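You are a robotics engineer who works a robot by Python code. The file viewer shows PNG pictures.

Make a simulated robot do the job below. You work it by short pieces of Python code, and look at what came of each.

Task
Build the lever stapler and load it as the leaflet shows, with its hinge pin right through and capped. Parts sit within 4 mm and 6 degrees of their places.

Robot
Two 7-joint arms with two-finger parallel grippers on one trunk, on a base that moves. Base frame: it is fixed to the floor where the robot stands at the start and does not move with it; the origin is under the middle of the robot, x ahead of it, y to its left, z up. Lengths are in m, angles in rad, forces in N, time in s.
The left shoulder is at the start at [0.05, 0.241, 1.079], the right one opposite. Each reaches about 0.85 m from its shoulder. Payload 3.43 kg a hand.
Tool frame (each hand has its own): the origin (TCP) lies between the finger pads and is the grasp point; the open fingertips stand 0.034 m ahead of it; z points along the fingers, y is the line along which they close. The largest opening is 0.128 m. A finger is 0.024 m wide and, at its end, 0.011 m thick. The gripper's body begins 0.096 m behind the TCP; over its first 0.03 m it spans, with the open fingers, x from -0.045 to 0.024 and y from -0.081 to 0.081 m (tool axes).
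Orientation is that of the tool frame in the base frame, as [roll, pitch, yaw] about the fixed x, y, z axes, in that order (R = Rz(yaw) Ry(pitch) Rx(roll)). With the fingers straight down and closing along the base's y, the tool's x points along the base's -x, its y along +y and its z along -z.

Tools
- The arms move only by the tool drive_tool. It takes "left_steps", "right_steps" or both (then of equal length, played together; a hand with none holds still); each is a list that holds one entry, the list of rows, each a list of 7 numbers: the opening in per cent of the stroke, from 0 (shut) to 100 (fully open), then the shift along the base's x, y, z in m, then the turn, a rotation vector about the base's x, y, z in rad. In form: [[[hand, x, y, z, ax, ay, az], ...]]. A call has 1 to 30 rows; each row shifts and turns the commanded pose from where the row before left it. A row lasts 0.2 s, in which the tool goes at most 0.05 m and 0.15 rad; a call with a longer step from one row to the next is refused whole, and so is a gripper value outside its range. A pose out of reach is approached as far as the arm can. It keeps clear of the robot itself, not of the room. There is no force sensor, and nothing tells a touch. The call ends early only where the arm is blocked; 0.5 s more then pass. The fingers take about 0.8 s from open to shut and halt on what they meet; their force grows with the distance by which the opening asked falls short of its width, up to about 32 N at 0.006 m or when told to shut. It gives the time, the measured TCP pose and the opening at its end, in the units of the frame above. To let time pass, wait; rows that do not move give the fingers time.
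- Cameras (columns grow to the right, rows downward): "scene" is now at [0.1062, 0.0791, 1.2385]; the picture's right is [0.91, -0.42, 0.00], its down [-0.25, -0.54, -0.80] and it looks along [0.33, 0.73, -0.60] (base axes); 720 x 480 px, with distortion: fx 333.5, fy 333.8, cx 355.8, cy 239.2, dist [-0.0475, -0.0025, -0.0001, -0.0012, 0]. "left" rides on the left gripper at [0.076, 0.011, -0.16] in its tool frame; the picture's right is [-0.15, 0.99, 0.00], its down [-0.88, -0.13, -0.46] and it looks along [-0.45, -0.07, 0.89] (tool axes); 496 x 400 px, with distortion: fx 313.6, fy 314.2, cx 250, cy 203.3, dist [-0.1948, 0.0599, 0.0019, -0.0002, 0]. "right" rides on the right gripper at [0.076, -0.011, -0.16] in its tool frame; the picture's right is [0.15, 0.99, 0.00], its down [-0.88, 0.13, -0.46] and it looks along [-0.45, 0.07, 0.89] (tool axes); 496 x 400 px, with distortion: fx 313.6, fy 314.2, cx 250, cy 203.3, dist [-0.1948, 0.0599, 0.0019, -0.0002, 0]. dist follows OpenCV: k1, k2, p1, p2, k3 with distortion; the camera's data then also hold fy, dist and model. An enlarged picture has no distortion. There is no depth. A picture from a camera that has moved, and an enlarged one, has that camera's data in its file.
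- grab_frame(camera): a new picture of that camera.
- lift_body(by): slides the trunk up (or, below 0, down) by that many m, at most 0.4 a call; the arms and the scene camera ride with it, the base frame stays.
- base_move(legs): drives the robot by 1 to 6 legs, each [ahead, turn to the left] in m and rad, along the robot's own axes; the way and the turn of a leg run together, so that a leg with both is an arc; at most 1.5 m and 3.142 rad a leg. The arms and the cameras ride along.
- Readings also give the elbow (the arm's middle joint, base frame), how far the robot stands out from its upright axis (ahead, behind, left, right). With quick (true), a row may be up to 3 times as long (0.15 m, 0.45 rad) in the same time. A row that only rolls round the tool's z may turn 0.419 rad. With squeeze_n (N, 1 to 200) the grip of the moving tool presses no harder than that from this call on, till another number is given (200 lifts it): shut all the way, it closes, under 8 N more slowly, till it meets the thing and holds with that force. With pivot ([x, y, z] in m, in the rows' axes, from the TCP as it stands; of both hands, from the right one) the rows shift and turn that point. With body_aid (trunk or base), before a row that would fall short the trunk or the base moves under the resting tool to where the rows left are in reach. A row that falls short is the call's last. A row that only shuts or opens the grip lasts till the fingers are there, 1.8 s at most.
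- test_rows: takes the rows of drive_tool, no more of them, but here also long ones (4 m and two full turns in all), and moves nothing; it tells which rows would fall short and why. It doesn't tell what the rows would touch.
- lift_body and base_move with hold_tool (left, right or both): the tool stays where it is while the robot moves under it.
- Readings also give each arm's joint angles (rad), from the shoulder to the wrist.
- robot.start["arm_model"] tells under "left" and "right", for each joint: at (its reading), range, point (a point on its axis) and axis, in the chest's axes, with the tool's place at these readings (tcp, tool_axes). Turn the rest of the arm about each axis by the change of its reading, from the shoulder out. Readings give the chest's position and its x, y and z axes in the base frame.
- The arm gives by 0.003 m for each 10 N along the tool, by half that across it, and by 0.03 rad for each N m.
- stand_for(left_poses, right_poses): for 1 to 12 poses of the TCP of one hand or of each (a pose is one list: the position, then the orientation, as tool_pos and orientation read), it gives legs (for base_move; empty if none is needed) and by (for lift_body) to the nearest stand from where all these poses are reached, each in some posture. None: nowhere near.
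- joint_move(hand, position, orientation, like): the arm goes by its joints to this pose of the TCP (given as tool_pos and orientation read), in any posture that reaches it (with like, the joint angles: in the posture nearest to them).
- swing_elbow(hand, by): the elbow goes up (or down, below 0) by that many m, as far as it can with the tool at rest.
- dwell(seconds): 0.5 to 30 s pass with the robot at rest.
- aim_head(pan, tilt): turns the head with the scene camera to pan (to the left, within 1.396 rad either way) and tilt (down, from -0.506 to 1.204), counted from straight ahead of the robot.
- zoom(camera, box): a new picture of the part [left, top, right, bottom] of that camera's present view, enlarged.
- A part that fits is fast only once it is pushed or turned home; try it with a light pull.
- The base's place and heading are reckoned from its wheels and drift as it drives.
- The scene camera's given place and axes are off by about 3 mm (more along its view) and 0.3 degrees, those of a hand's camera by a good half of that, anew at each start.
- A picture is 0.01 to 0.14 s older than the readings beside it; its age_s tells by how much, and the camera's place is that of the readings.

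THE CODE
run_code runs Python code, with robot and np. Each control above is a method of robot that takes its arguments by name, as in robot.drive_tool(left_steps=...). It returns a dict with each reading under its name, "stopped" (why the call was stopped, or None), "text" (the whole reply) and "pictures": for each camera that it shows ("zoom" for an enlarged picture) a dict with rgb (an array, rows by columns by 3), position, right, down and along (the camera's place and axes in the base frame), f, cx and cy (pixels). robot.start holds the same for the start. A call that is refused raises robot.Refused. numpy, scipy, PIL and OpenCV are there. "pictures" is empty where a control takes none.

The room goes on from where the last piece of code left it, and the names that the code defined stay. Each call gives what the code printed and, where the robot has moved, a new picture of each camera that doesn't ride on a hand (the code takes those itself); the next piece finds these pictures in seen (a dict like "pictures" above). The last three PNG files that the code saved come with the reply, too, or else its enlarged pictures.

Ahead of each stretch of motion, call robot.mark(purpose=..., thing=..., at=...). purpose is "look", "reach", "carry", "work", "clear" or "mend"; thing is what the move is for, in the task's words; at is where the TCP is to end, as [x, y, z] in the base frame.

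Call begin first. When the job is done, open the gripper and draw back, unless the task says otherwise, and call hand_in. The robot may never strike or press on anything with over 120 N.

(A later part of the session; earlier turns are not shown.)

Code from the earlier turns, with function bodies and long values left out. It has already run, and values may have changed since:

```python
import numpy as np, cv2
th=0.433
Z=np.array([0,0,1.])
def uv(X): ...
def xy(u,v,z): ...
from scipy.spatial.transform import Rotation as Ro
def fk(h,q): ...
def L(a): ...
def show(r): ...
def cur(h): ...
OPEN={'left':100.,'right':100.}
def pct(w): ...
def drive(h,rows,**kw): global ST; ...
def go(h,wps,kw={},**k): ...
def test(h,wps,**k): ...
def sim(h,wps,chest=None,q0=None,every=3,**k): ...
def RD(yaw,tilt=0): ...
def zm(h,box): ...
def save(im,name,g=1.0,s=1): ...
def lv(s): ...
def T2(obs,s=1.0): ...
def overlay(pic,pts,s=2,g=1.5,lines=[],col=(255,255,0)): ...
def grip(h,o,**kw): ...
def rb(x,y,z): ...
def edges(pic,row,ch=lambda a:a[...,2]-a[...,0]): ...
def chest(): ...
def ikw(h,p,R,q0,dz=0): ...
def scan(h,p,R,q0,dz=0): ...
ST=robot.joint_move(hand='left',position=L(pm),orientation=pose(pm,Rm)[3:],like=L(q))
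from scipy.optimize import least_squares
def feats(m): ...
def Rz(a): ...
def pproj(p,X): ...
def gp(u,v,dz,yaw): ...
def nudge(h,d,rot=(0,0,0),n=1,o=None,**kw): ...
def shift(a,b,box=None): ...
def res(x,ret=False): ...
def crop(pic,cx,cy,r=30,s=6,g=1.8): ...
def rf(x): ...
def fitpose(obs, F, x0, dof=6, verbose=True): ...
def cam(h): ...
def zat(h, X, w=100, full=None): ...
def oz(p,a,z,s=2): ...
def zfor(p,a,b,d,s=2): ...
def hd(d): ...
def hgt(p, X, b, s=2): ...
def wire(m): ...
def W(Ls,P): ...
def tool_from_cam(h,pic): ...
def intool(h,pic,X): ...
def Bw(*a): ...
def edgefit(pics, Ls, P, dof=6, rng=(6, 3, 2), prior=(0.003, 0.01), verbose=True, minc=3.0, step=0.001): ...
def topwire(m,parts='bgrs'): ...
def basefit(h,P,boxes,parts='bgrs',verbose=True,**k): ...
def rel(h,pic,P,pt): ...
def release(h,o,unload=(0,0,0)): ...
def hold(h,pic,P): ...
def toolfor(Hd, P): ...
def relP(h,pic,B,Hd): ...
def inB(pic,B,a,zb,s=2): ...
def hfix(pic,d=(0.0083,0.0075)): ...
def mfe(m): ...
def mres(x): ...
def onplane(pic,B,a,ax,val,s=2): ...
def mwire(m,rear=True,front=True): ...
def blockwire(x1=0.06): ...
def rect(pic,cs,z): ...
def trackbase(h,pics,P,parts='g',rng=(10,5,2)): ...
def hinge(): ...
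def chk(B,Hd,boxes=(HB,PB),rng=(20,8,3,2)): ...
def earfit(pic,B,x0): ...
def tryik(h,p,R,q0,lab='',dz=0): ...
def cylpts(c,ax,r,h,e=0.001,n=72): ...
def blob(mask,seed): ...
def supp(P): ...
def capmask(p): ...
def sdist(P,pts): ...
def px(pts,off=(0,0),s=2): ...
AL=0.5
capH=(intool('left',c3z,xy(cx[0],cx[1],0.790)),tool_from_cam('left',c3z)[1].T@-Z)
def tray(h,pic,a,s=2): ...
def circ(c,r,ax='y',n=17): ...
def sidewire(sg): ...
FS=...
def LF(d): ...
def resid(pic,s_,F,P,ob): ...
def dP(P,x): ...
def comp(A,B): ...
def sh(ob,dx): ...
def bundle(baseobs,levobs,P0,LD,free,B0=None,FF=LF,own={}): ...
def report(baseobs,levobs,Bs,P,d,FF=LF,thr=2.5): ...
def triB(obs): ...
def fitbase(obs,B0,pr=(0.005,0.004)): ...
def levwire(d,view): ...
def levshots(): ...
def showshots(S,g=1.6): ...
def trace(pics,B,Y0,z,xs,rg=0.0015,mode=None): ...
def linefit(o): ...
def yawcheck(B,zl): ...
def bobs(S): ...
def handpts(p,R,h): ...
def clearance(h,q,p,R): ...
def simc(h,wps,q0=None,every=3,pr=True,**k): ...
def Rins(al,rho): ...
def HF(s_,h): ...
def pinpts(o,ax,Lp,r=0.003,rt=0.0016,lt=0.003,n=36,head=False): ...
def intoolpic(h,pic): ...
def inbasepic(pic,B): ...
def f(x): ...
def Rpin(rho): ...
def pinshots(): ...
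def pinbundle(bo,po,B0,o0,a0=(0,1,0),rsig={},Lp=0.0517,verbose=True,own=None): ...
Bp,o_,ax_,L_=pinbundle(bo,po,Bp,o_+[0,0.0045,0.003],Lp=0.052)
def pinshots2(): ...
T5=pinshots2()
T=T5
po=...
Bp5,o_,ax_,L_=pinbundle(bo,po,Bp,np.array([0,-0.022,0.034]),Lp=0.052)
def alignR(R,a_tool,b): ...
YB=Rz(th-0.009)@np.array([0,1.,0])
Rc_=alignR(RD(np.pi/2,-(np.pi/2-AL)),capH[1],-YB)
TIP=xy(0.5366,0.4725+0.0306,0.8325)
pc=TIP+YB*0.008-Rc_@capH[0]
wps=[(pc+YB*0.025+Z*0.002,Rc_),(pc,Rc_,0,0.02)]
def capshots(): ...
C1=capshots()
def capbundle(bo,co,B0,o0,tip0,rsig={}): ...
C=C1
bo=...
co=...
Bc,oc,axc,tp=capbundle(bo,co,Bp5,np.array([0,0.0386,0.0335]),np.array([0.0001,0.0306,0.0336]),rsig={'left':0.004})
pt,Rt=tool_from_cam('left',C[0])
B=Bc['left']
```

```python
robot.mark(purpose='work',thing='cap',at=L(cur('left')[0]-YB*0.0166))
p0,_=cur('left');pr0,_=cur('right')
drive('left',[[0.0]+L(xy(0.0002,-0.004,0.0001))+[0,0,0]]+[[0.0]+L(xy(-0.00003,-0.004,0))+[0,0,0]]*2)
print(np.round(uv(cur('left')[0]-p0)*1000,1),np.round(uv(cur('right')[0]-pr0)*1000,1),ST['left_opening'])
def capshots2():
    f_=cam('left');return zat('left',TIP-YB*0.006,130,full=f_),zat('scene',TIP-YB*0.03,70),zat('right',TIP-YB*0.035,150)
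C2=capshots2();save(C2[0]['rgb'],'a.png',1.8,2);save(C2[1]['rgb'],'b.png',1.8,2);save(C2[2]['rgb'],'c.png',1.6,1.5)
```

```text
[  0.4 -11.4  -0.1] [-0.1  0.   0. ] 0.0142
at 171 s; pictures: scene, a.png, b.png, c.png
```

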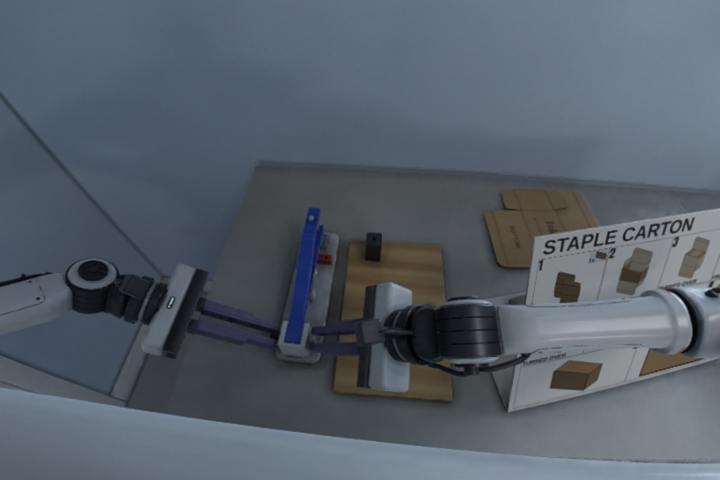

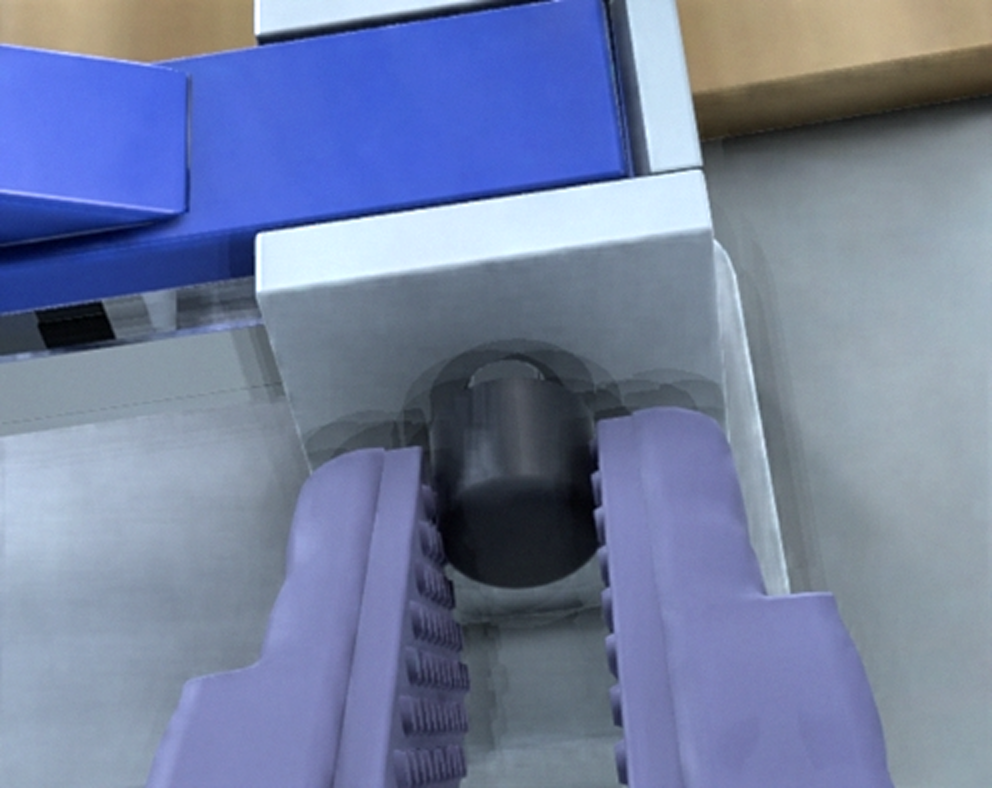

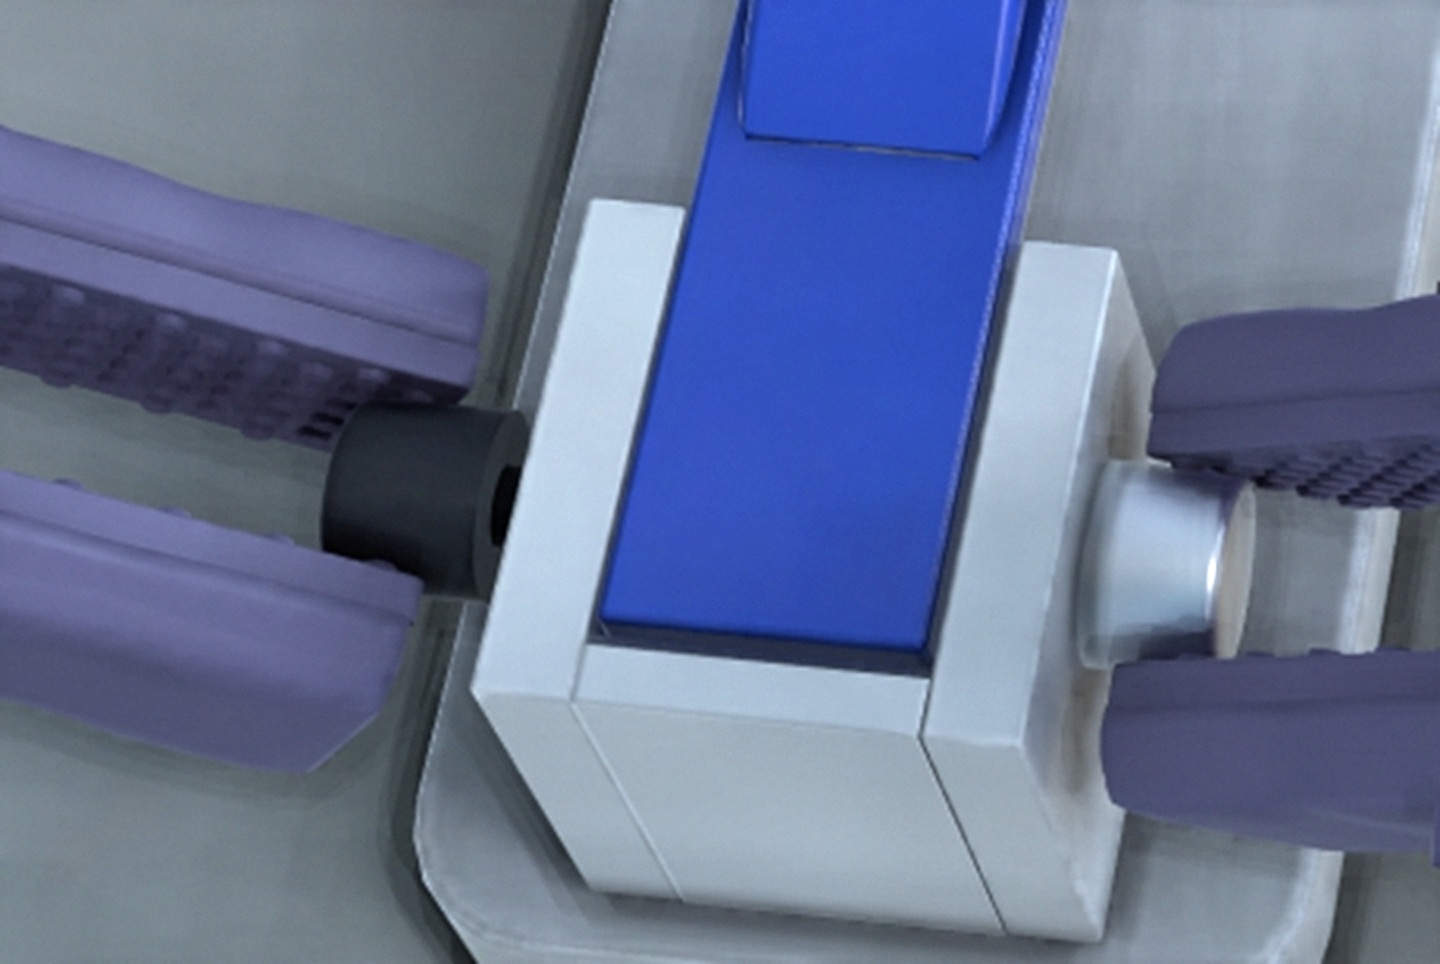

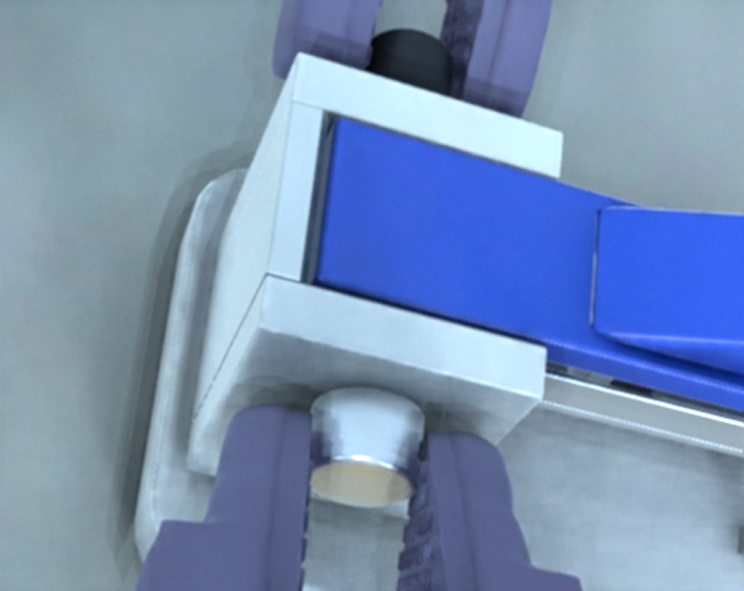

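```python
def both(dl,dr,n=2,ol=0.0,or_=0.0):
    global ST
    pl,_=cur('left');pr,_=cur('right')
    ST=robot.drive_tool(left_steps=[[[ol]+L(dl/n)+[0,0,0]]*n],right_steps=[[[or_]+L(dr/n)+[0,0,0]]*n])
    print('left',np.round(uv(cur('left')[0]-pl)*1000,1),'right',np.round(uv(cur('right')[0]-pr)*1000,1),ST['left_opening'],ST['right_opening'],ST['stopped'])
both(-YB*0.0062,YB*0.0005,n=3)
C3=capshots2();save(C3[0]['rgb'],'a.png',1.8,2);save(C3[1]['rgb'],'b.png',1.8,2);save(C3[2]['rgb'],'c.png',1.6,1.5)
```

```text
left [-0.4 -4.2 -1. ] right [ 0.1  0.3 -0.2] 0.0142 0.0142 None
at 171 s; pictures: scene, a.png, b.png, c.png
```

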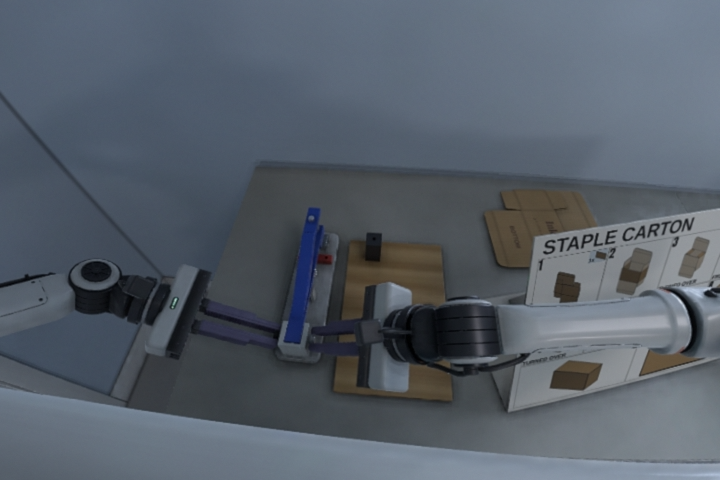

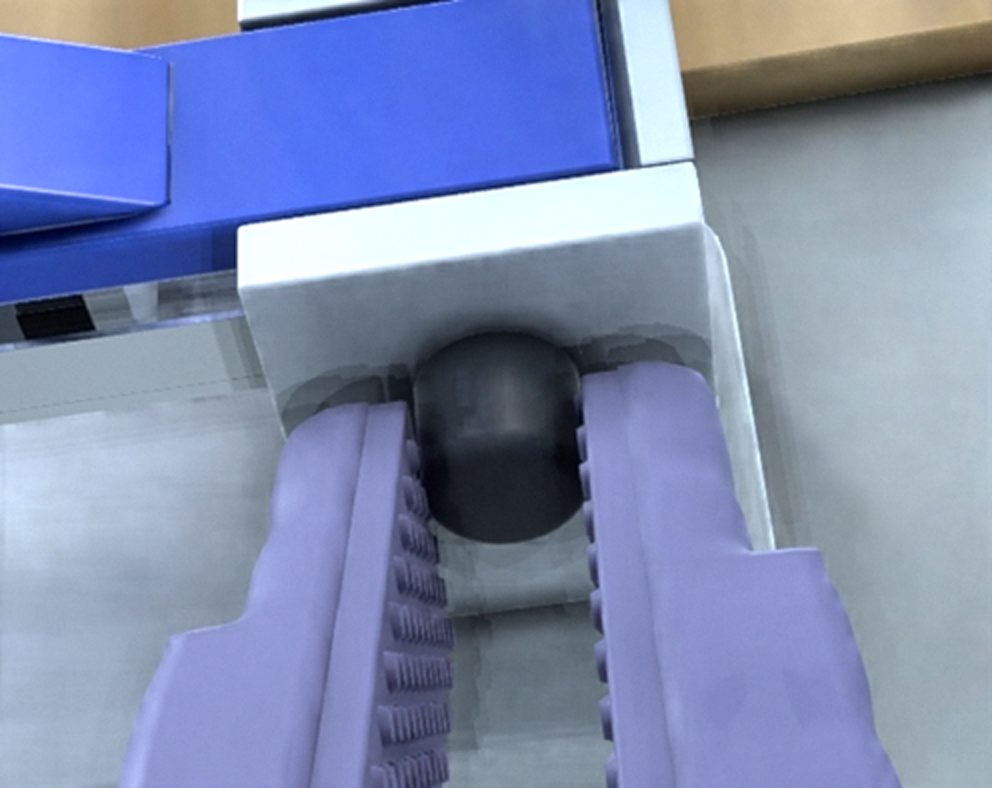

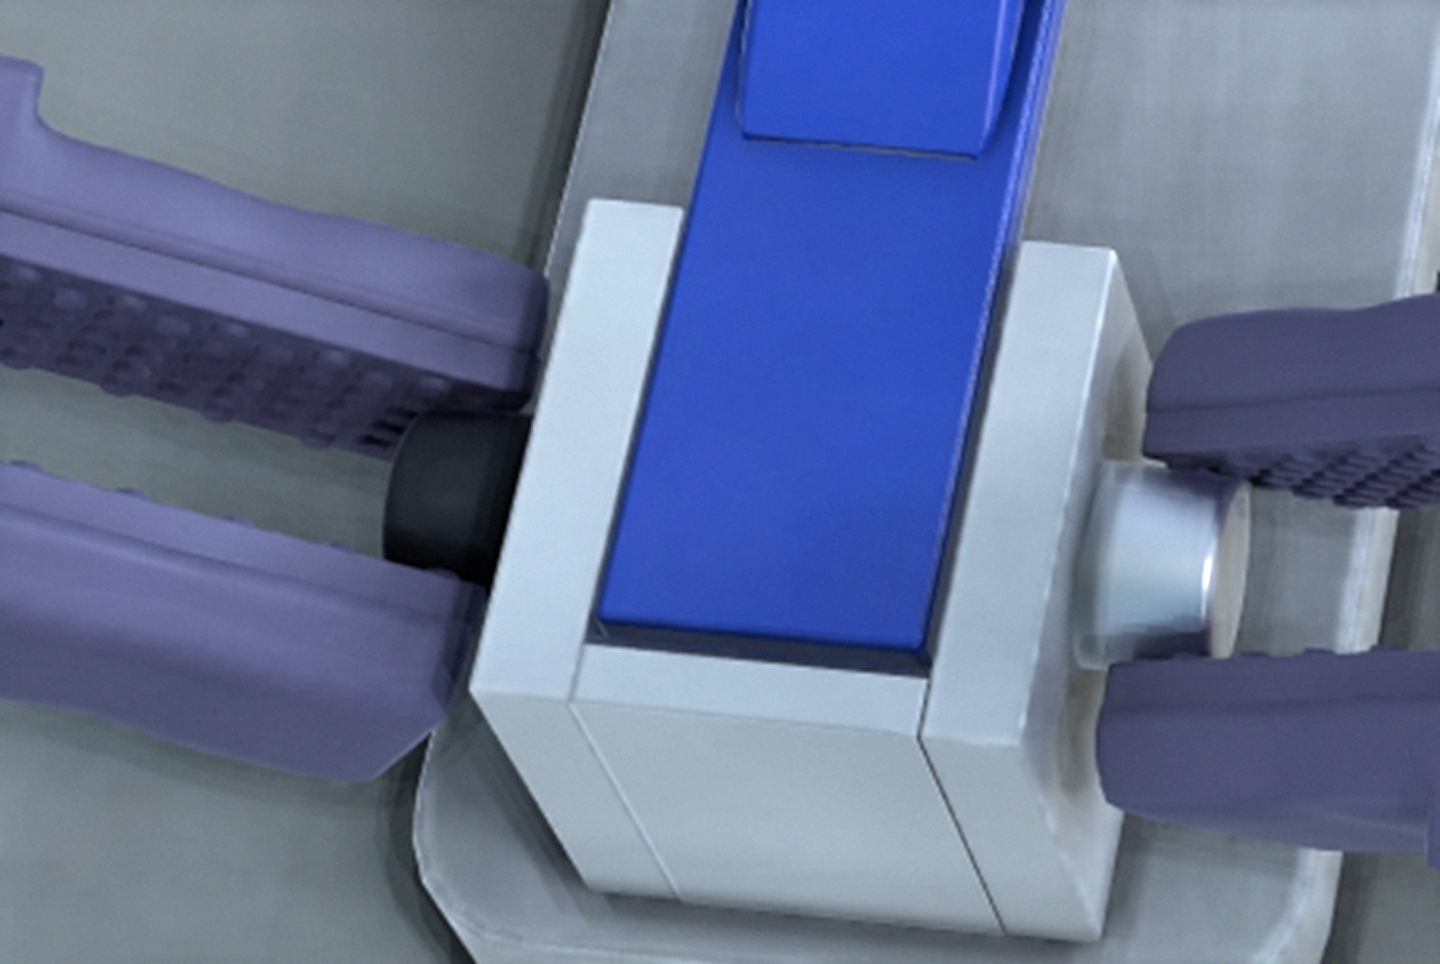

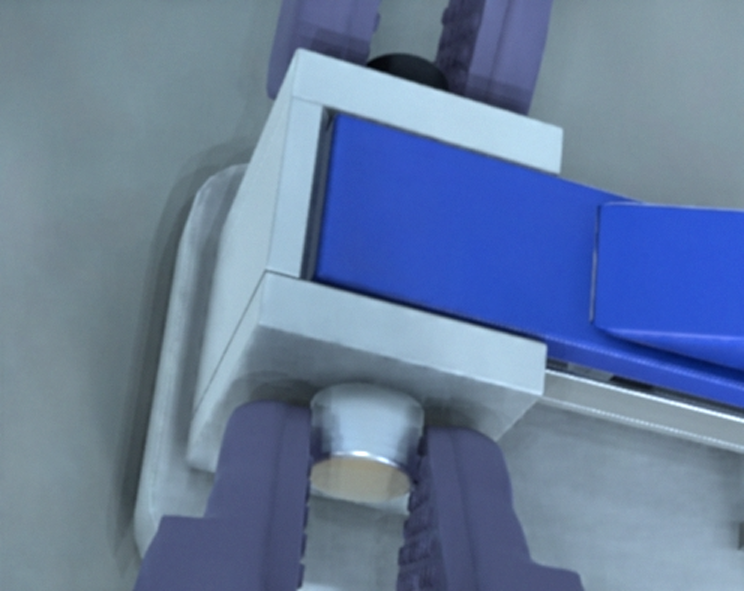

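```python
both(-YB*0.0032,YB*0.0028,n=3)
C4=capshots2();save(C4[0]['rgb'],'a.png',1.8,2);save(C4[1]['rgb'],'b.png',1.8,2);save(C4[2]['rgb'],'c.png',1.6,1.5)
```

```text
left [ 0.2 -0.1  0.2] right [ 0.1  0.4 -0.1] 0.0142 0.0142 None
at 172 s; pictures: scene, a.png, b.png, c.png
```

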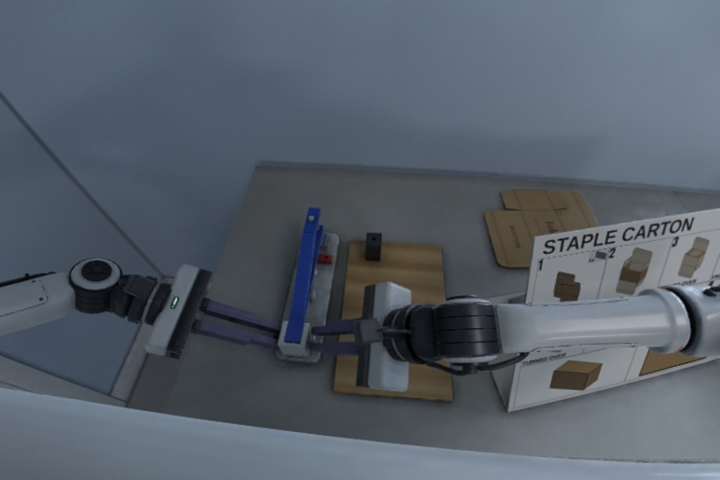

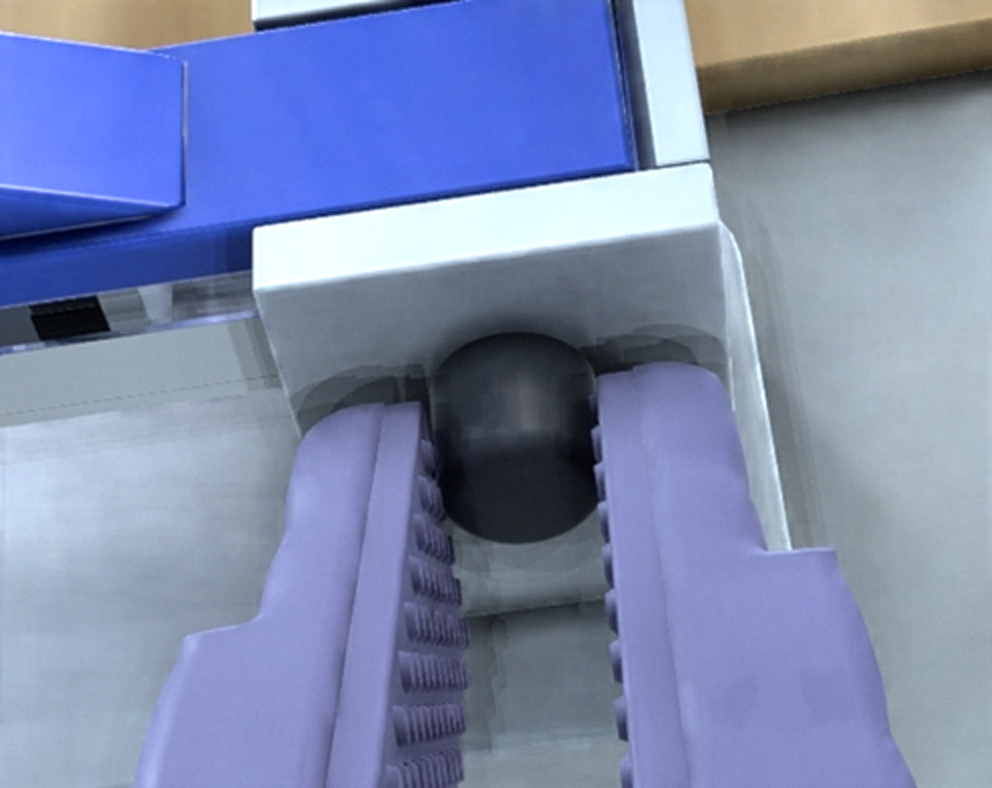

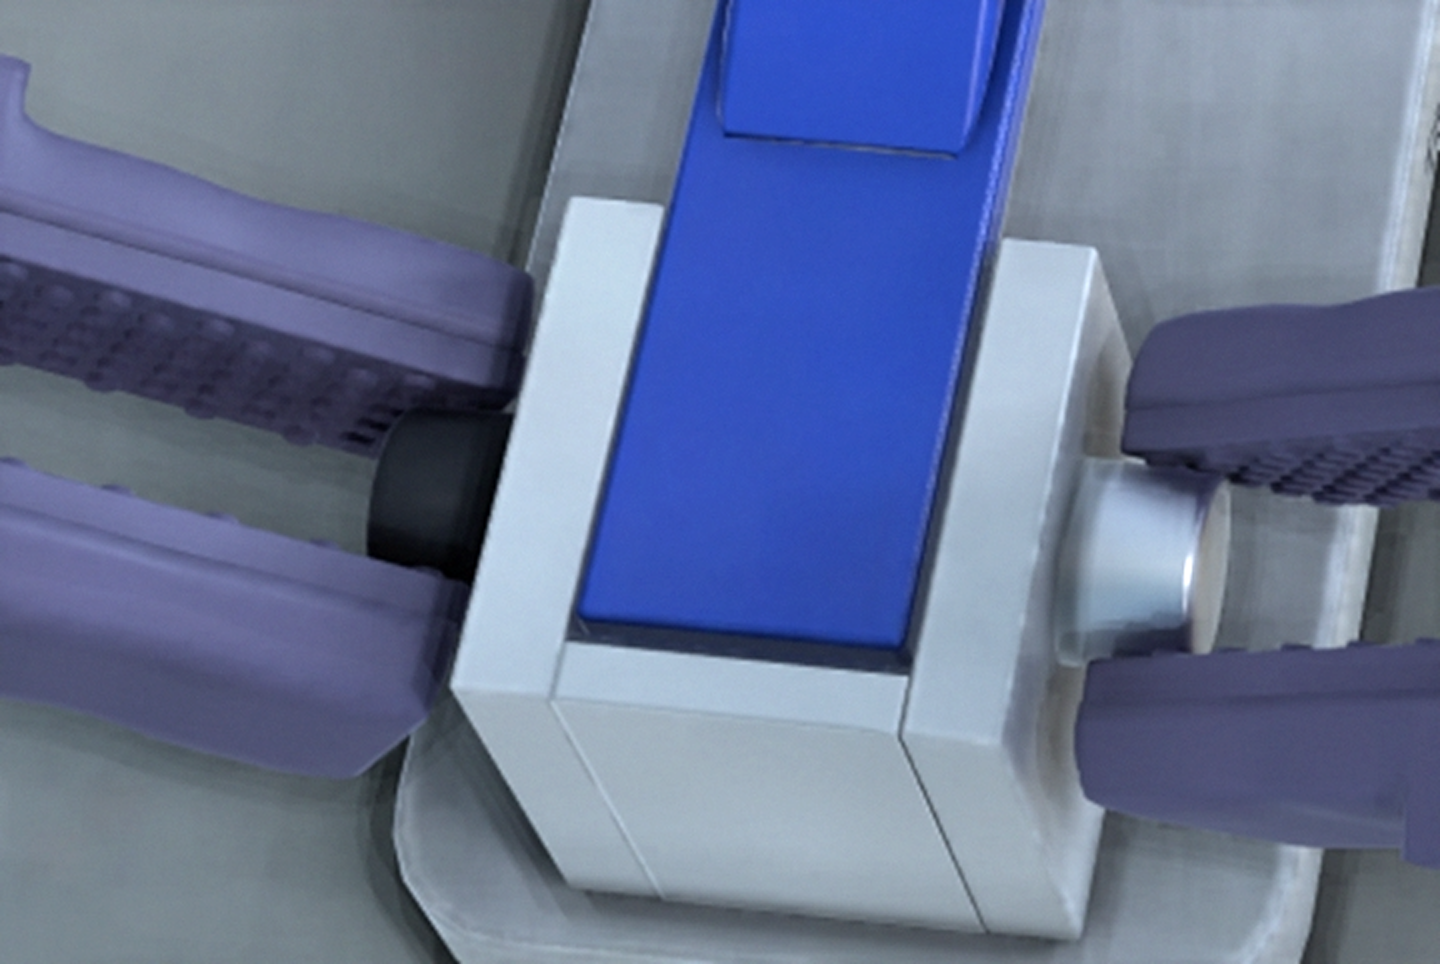

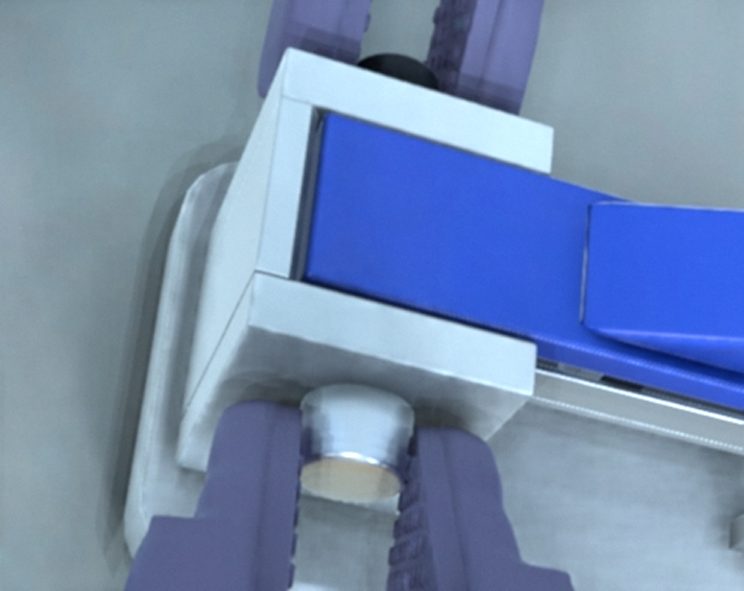

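```python
both(YB*0.0053,-YB*0.0038,n=3)
C5=capshots2();save(C5[0]['rgb'],'a.png',1.8,2);save(C5[1]['rgb'],'b.png',1.8,2);save(C5[2]['rgb'],'c.png',1.6,1.5)
```

```text
left [ 0.9 -0.1  1.4] right [0.2 0.  0.5] 0.0142 0.0142 None
at 173 s; pictures: scene, a.png, b.png, c.png
```

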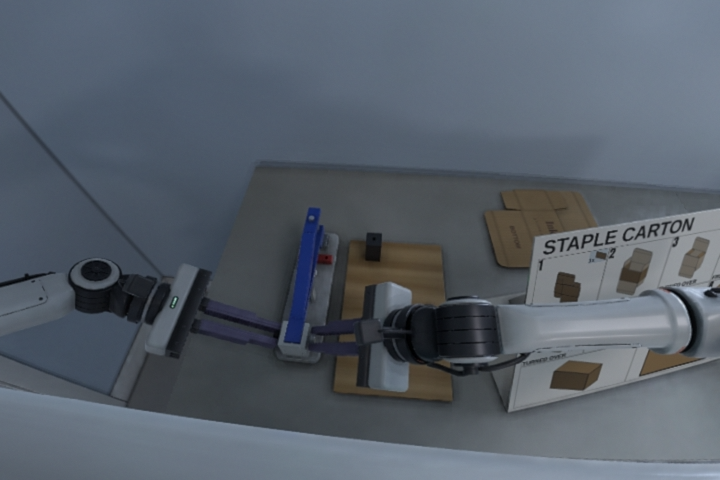

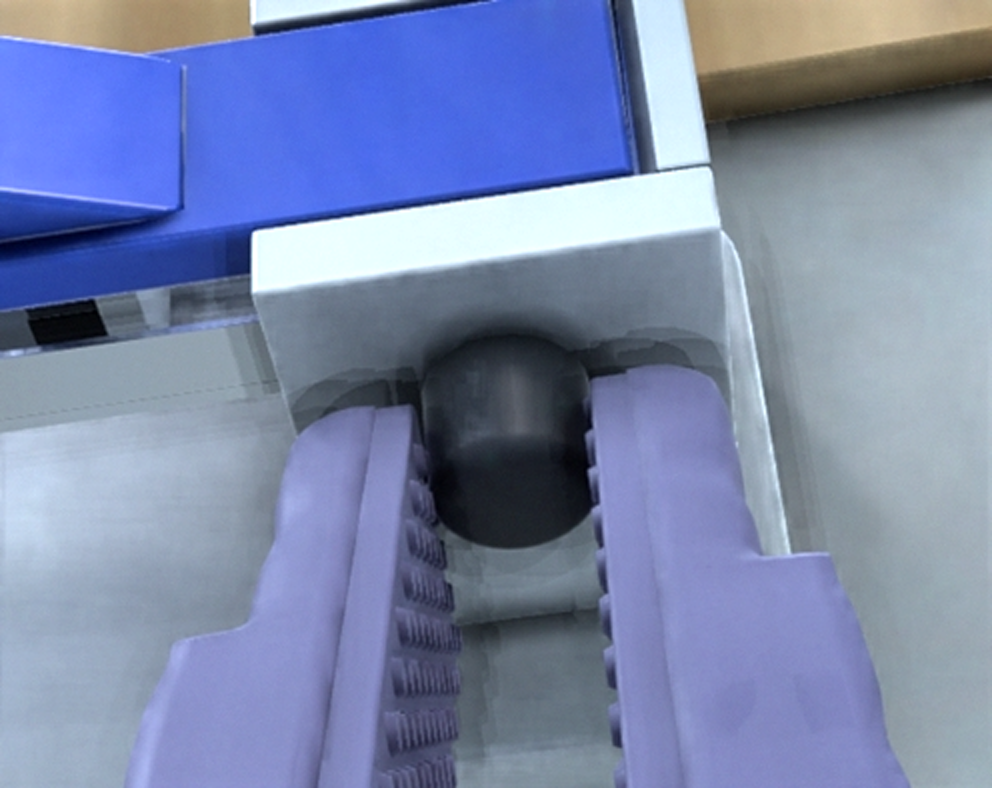

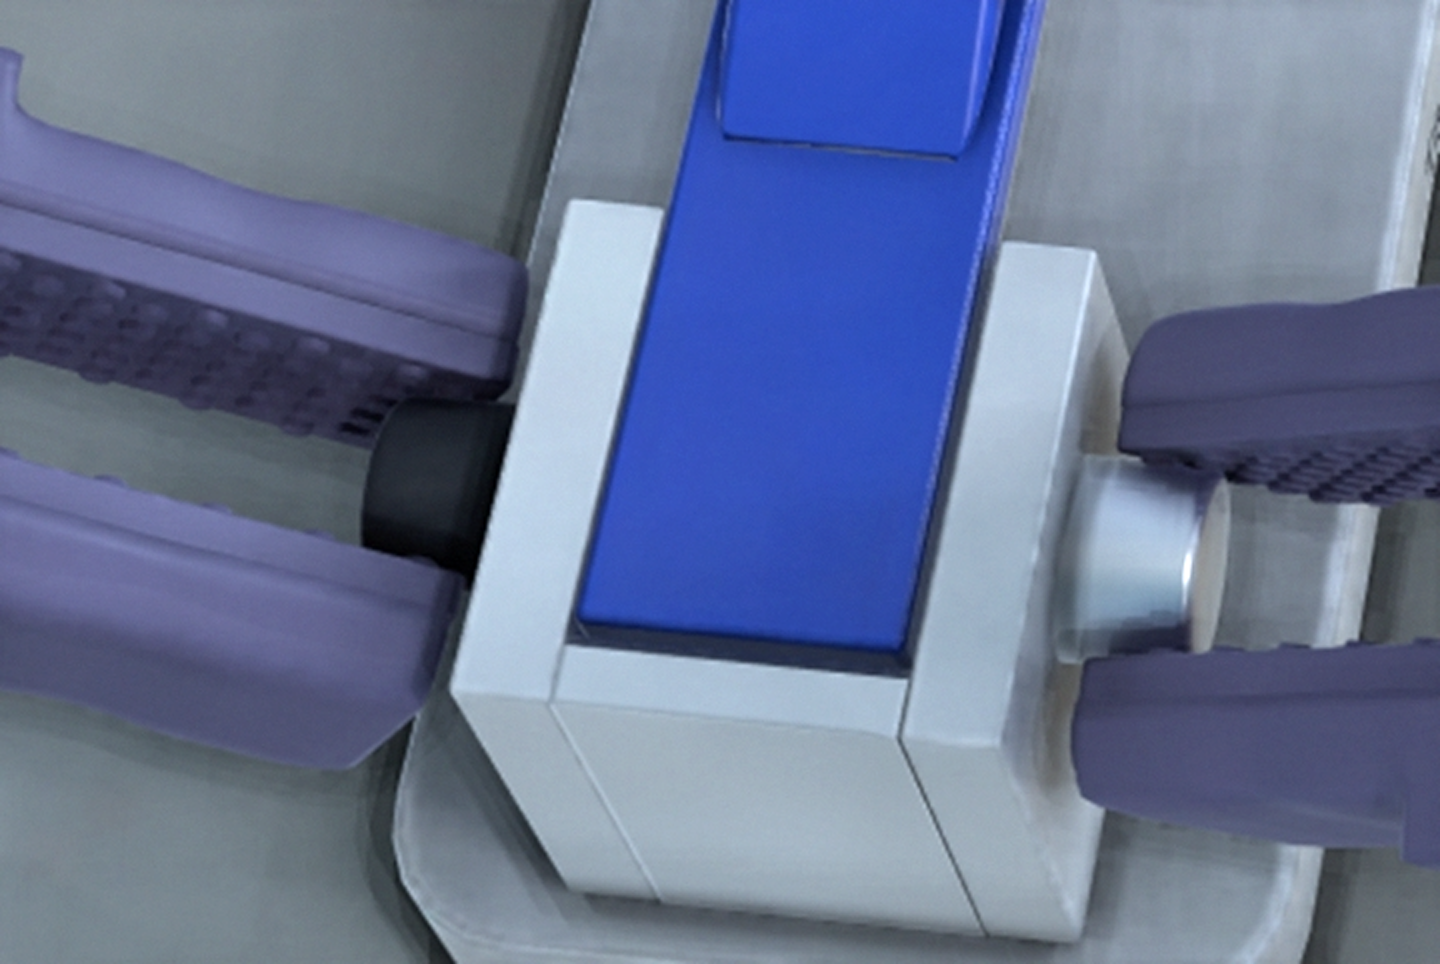

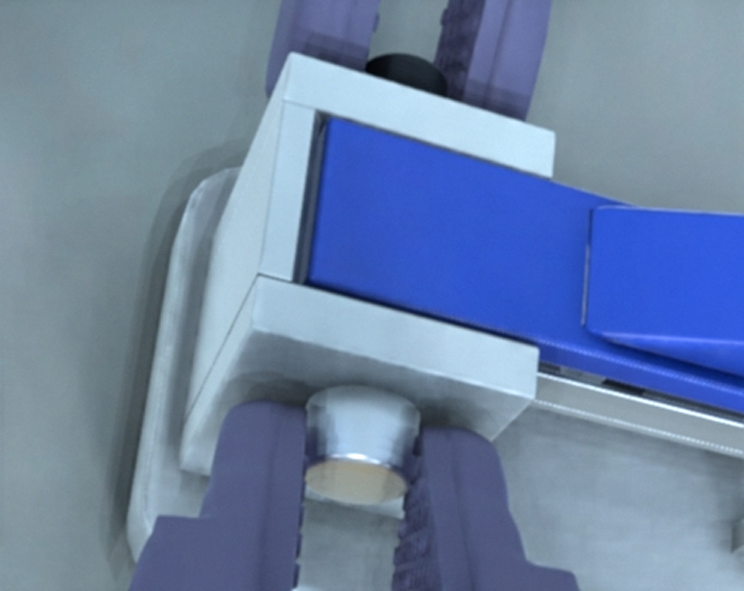

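```python
both(YB*0.0012,-YB*0.0012,n=2)
C6=capshots2();save(C6[0]['rgb'],'a.png',1.8,2);save(C6[1]['rgb'],'b.png',1.8,2)
```

```text
left [-0.4  2.2 -0.7] right [-0.7 -1.5 -0.1] 0.0142 0.0142 None
at 174 s; pictures: scene, a.png, b.png
```

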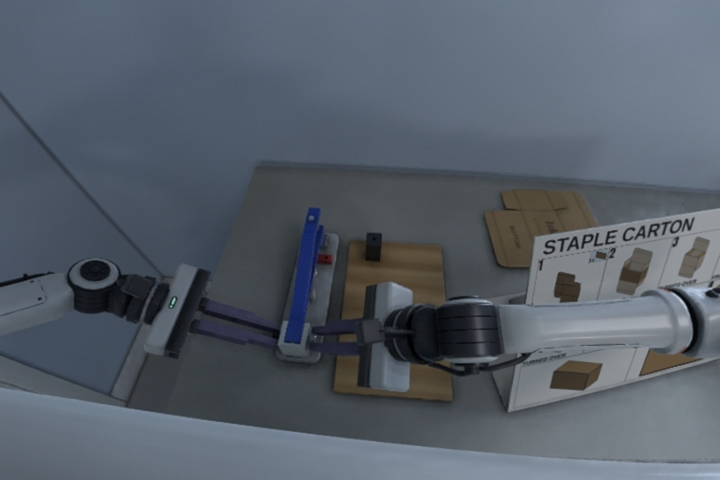

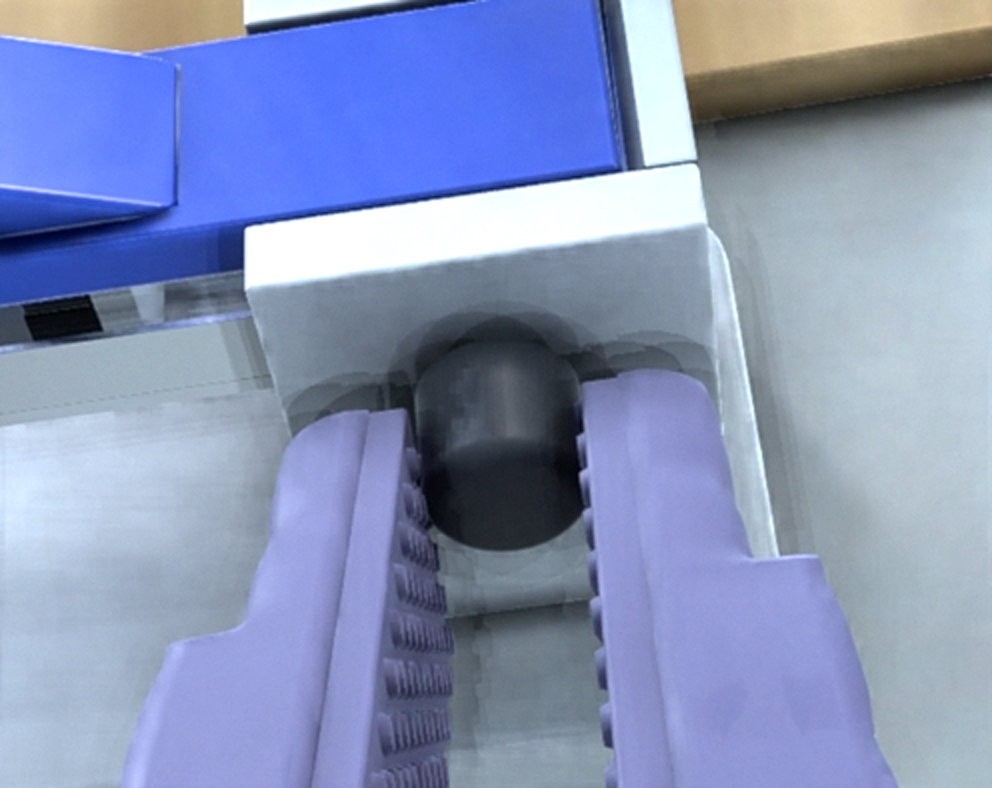

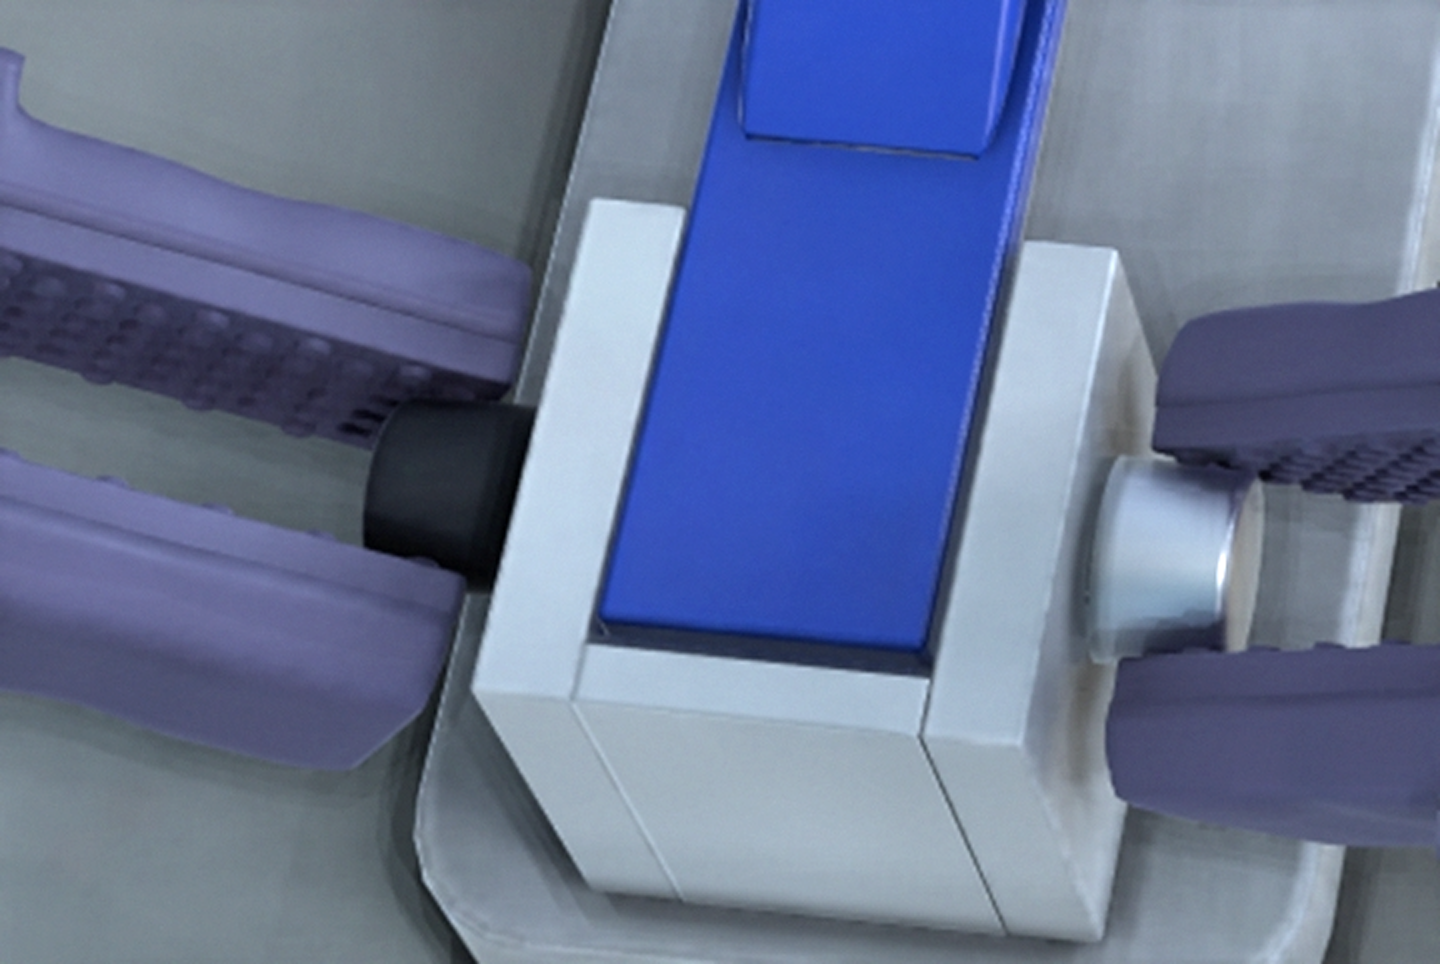

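```python
both(-YB*0.0093,YB*0.0077,n=5)
C7=capshots2();save(C7[0]['rgb'],'a.png',1.8,2);save(C7[1]['rgb'],'b.png',1.8,2);save(C7[2]['rgb'],'c.png',1.6,1.5)
```

```text
left [ 0.4 -2.5  0.5] right [ 1.5  2.7 -0.7] 0.0142 0.0142 None
at 175 s; pictures: scene, a.png, b.png, c.png
```

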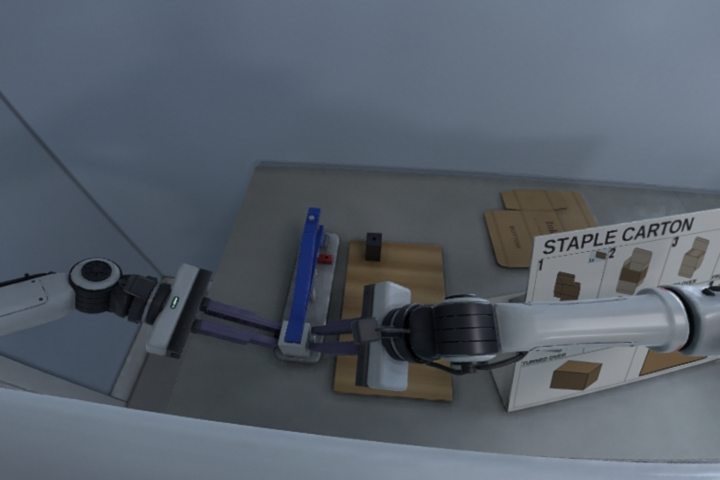

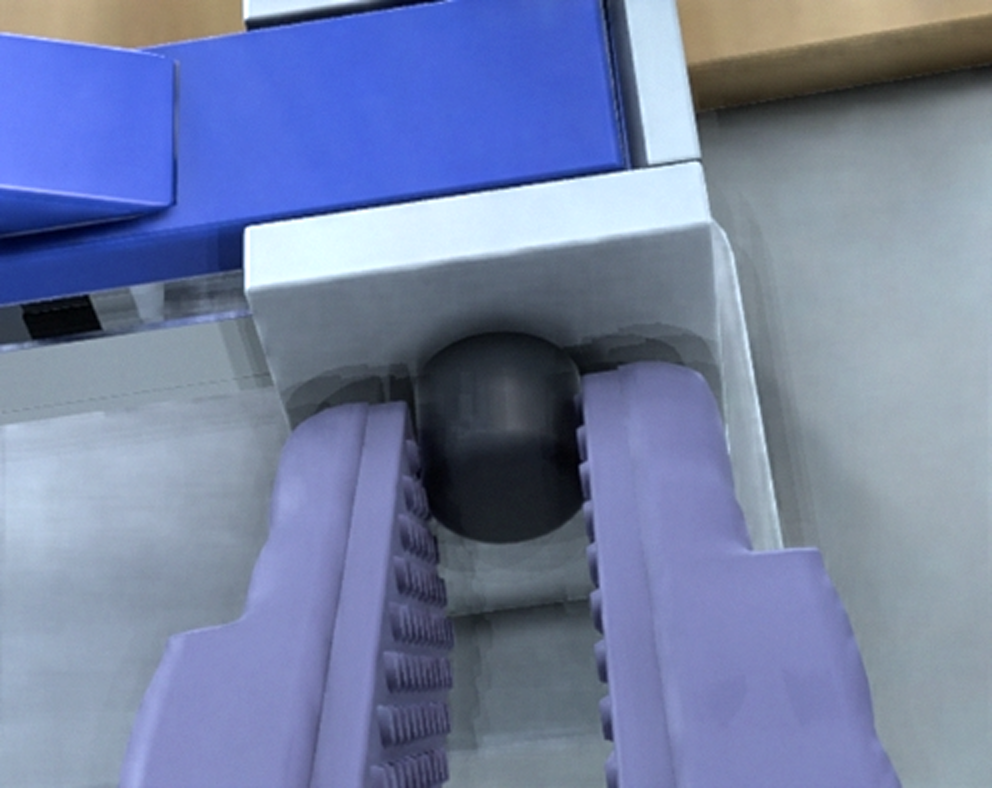

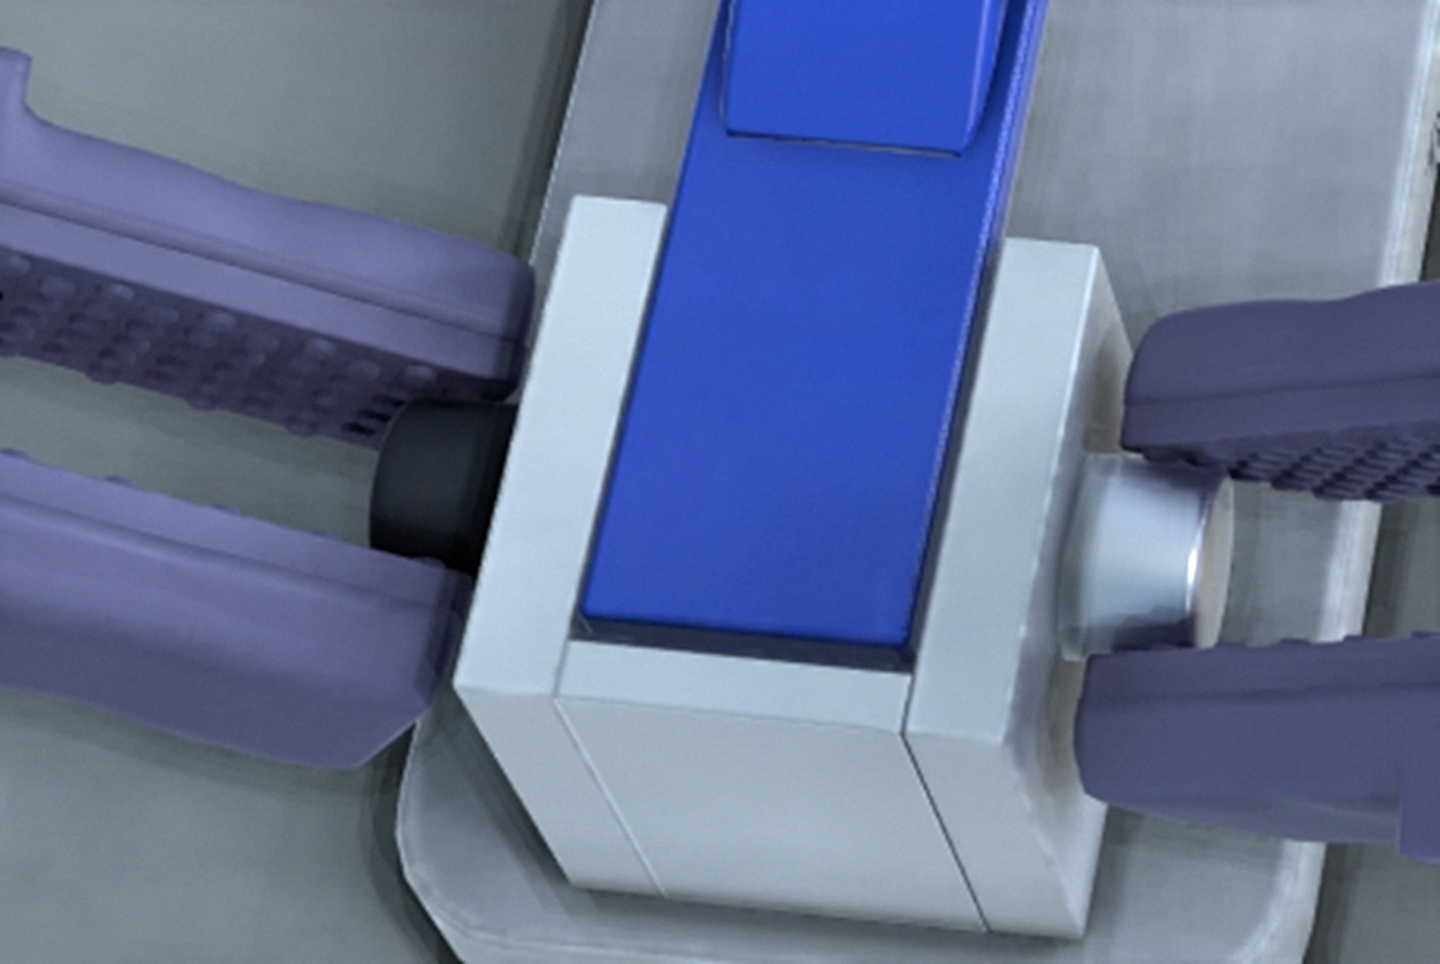

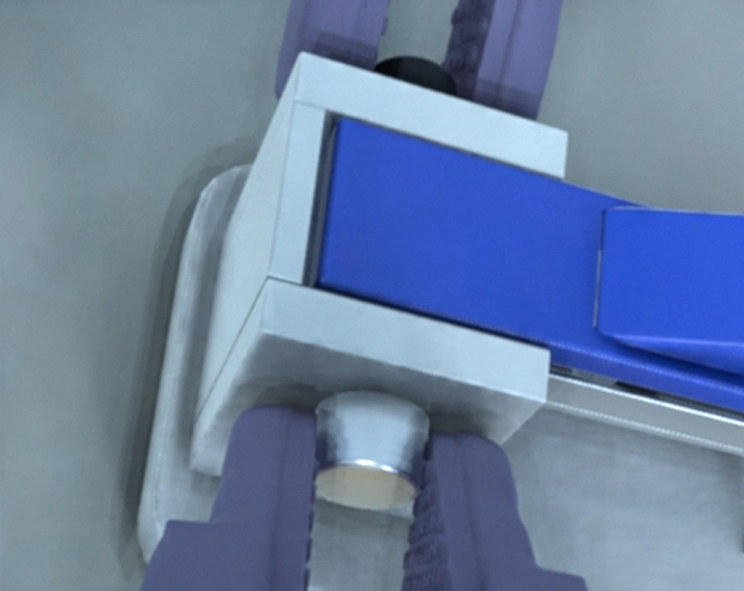

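```python
robot.mark(purpose='clear',thing='cap and hinge pin',at=L(cur('left')[0]))
rl=[[0.0]+L(YB*0.0025)+[0,0,0]]*3+[[25.0,0,0,0,0,0,0]];rr_=[[0.0]+L(-YB*0.00193)+[0,0,0]]*3+[[26.0,0,0,0,0,0,0]]
ST=robot.drive_tool(left_steps=[rl],right_steps=[rr_]);OPEN['left']=25.0;OPEN['right']=26.0;show(ST)
C8=capshots2();save(C8[0]['rgb'],'a.png',1.8,2);save(C8[1]['rgb'],'b.png',1.8,2);save(C8[2]['rgb'],'c.png',1.6,1.5)
```

```text
left uv [0.5378 0.5323 0.8421] rpy [-3.138, -1.069, -1.147] open 0.032 q [0.424, 1.258, -1.129, 1.826, 2.424, -0.799, 1.276] elb [0.3275 0.876  1.1209]
right uv [0.5342 0.4165 0.8517] rpy [2.865, -0.754, 2.189] open 0.0331 q [1.04, 0.552, -1.768, 2.091, -2.52, 0.661, 0.159] elb [ 0.5007 -0.0422  1.076 ]
t 176.2 robot [0.2212 0.3432 0.    ] -0.01 chest [0.0537, 0.4055, 1.2191] head [0.098, 0.949] out [0.382, 0.28, 0.596, 0.449] stopped None
at 176 s; pictures: scene, a.png, b.png, c.png
```

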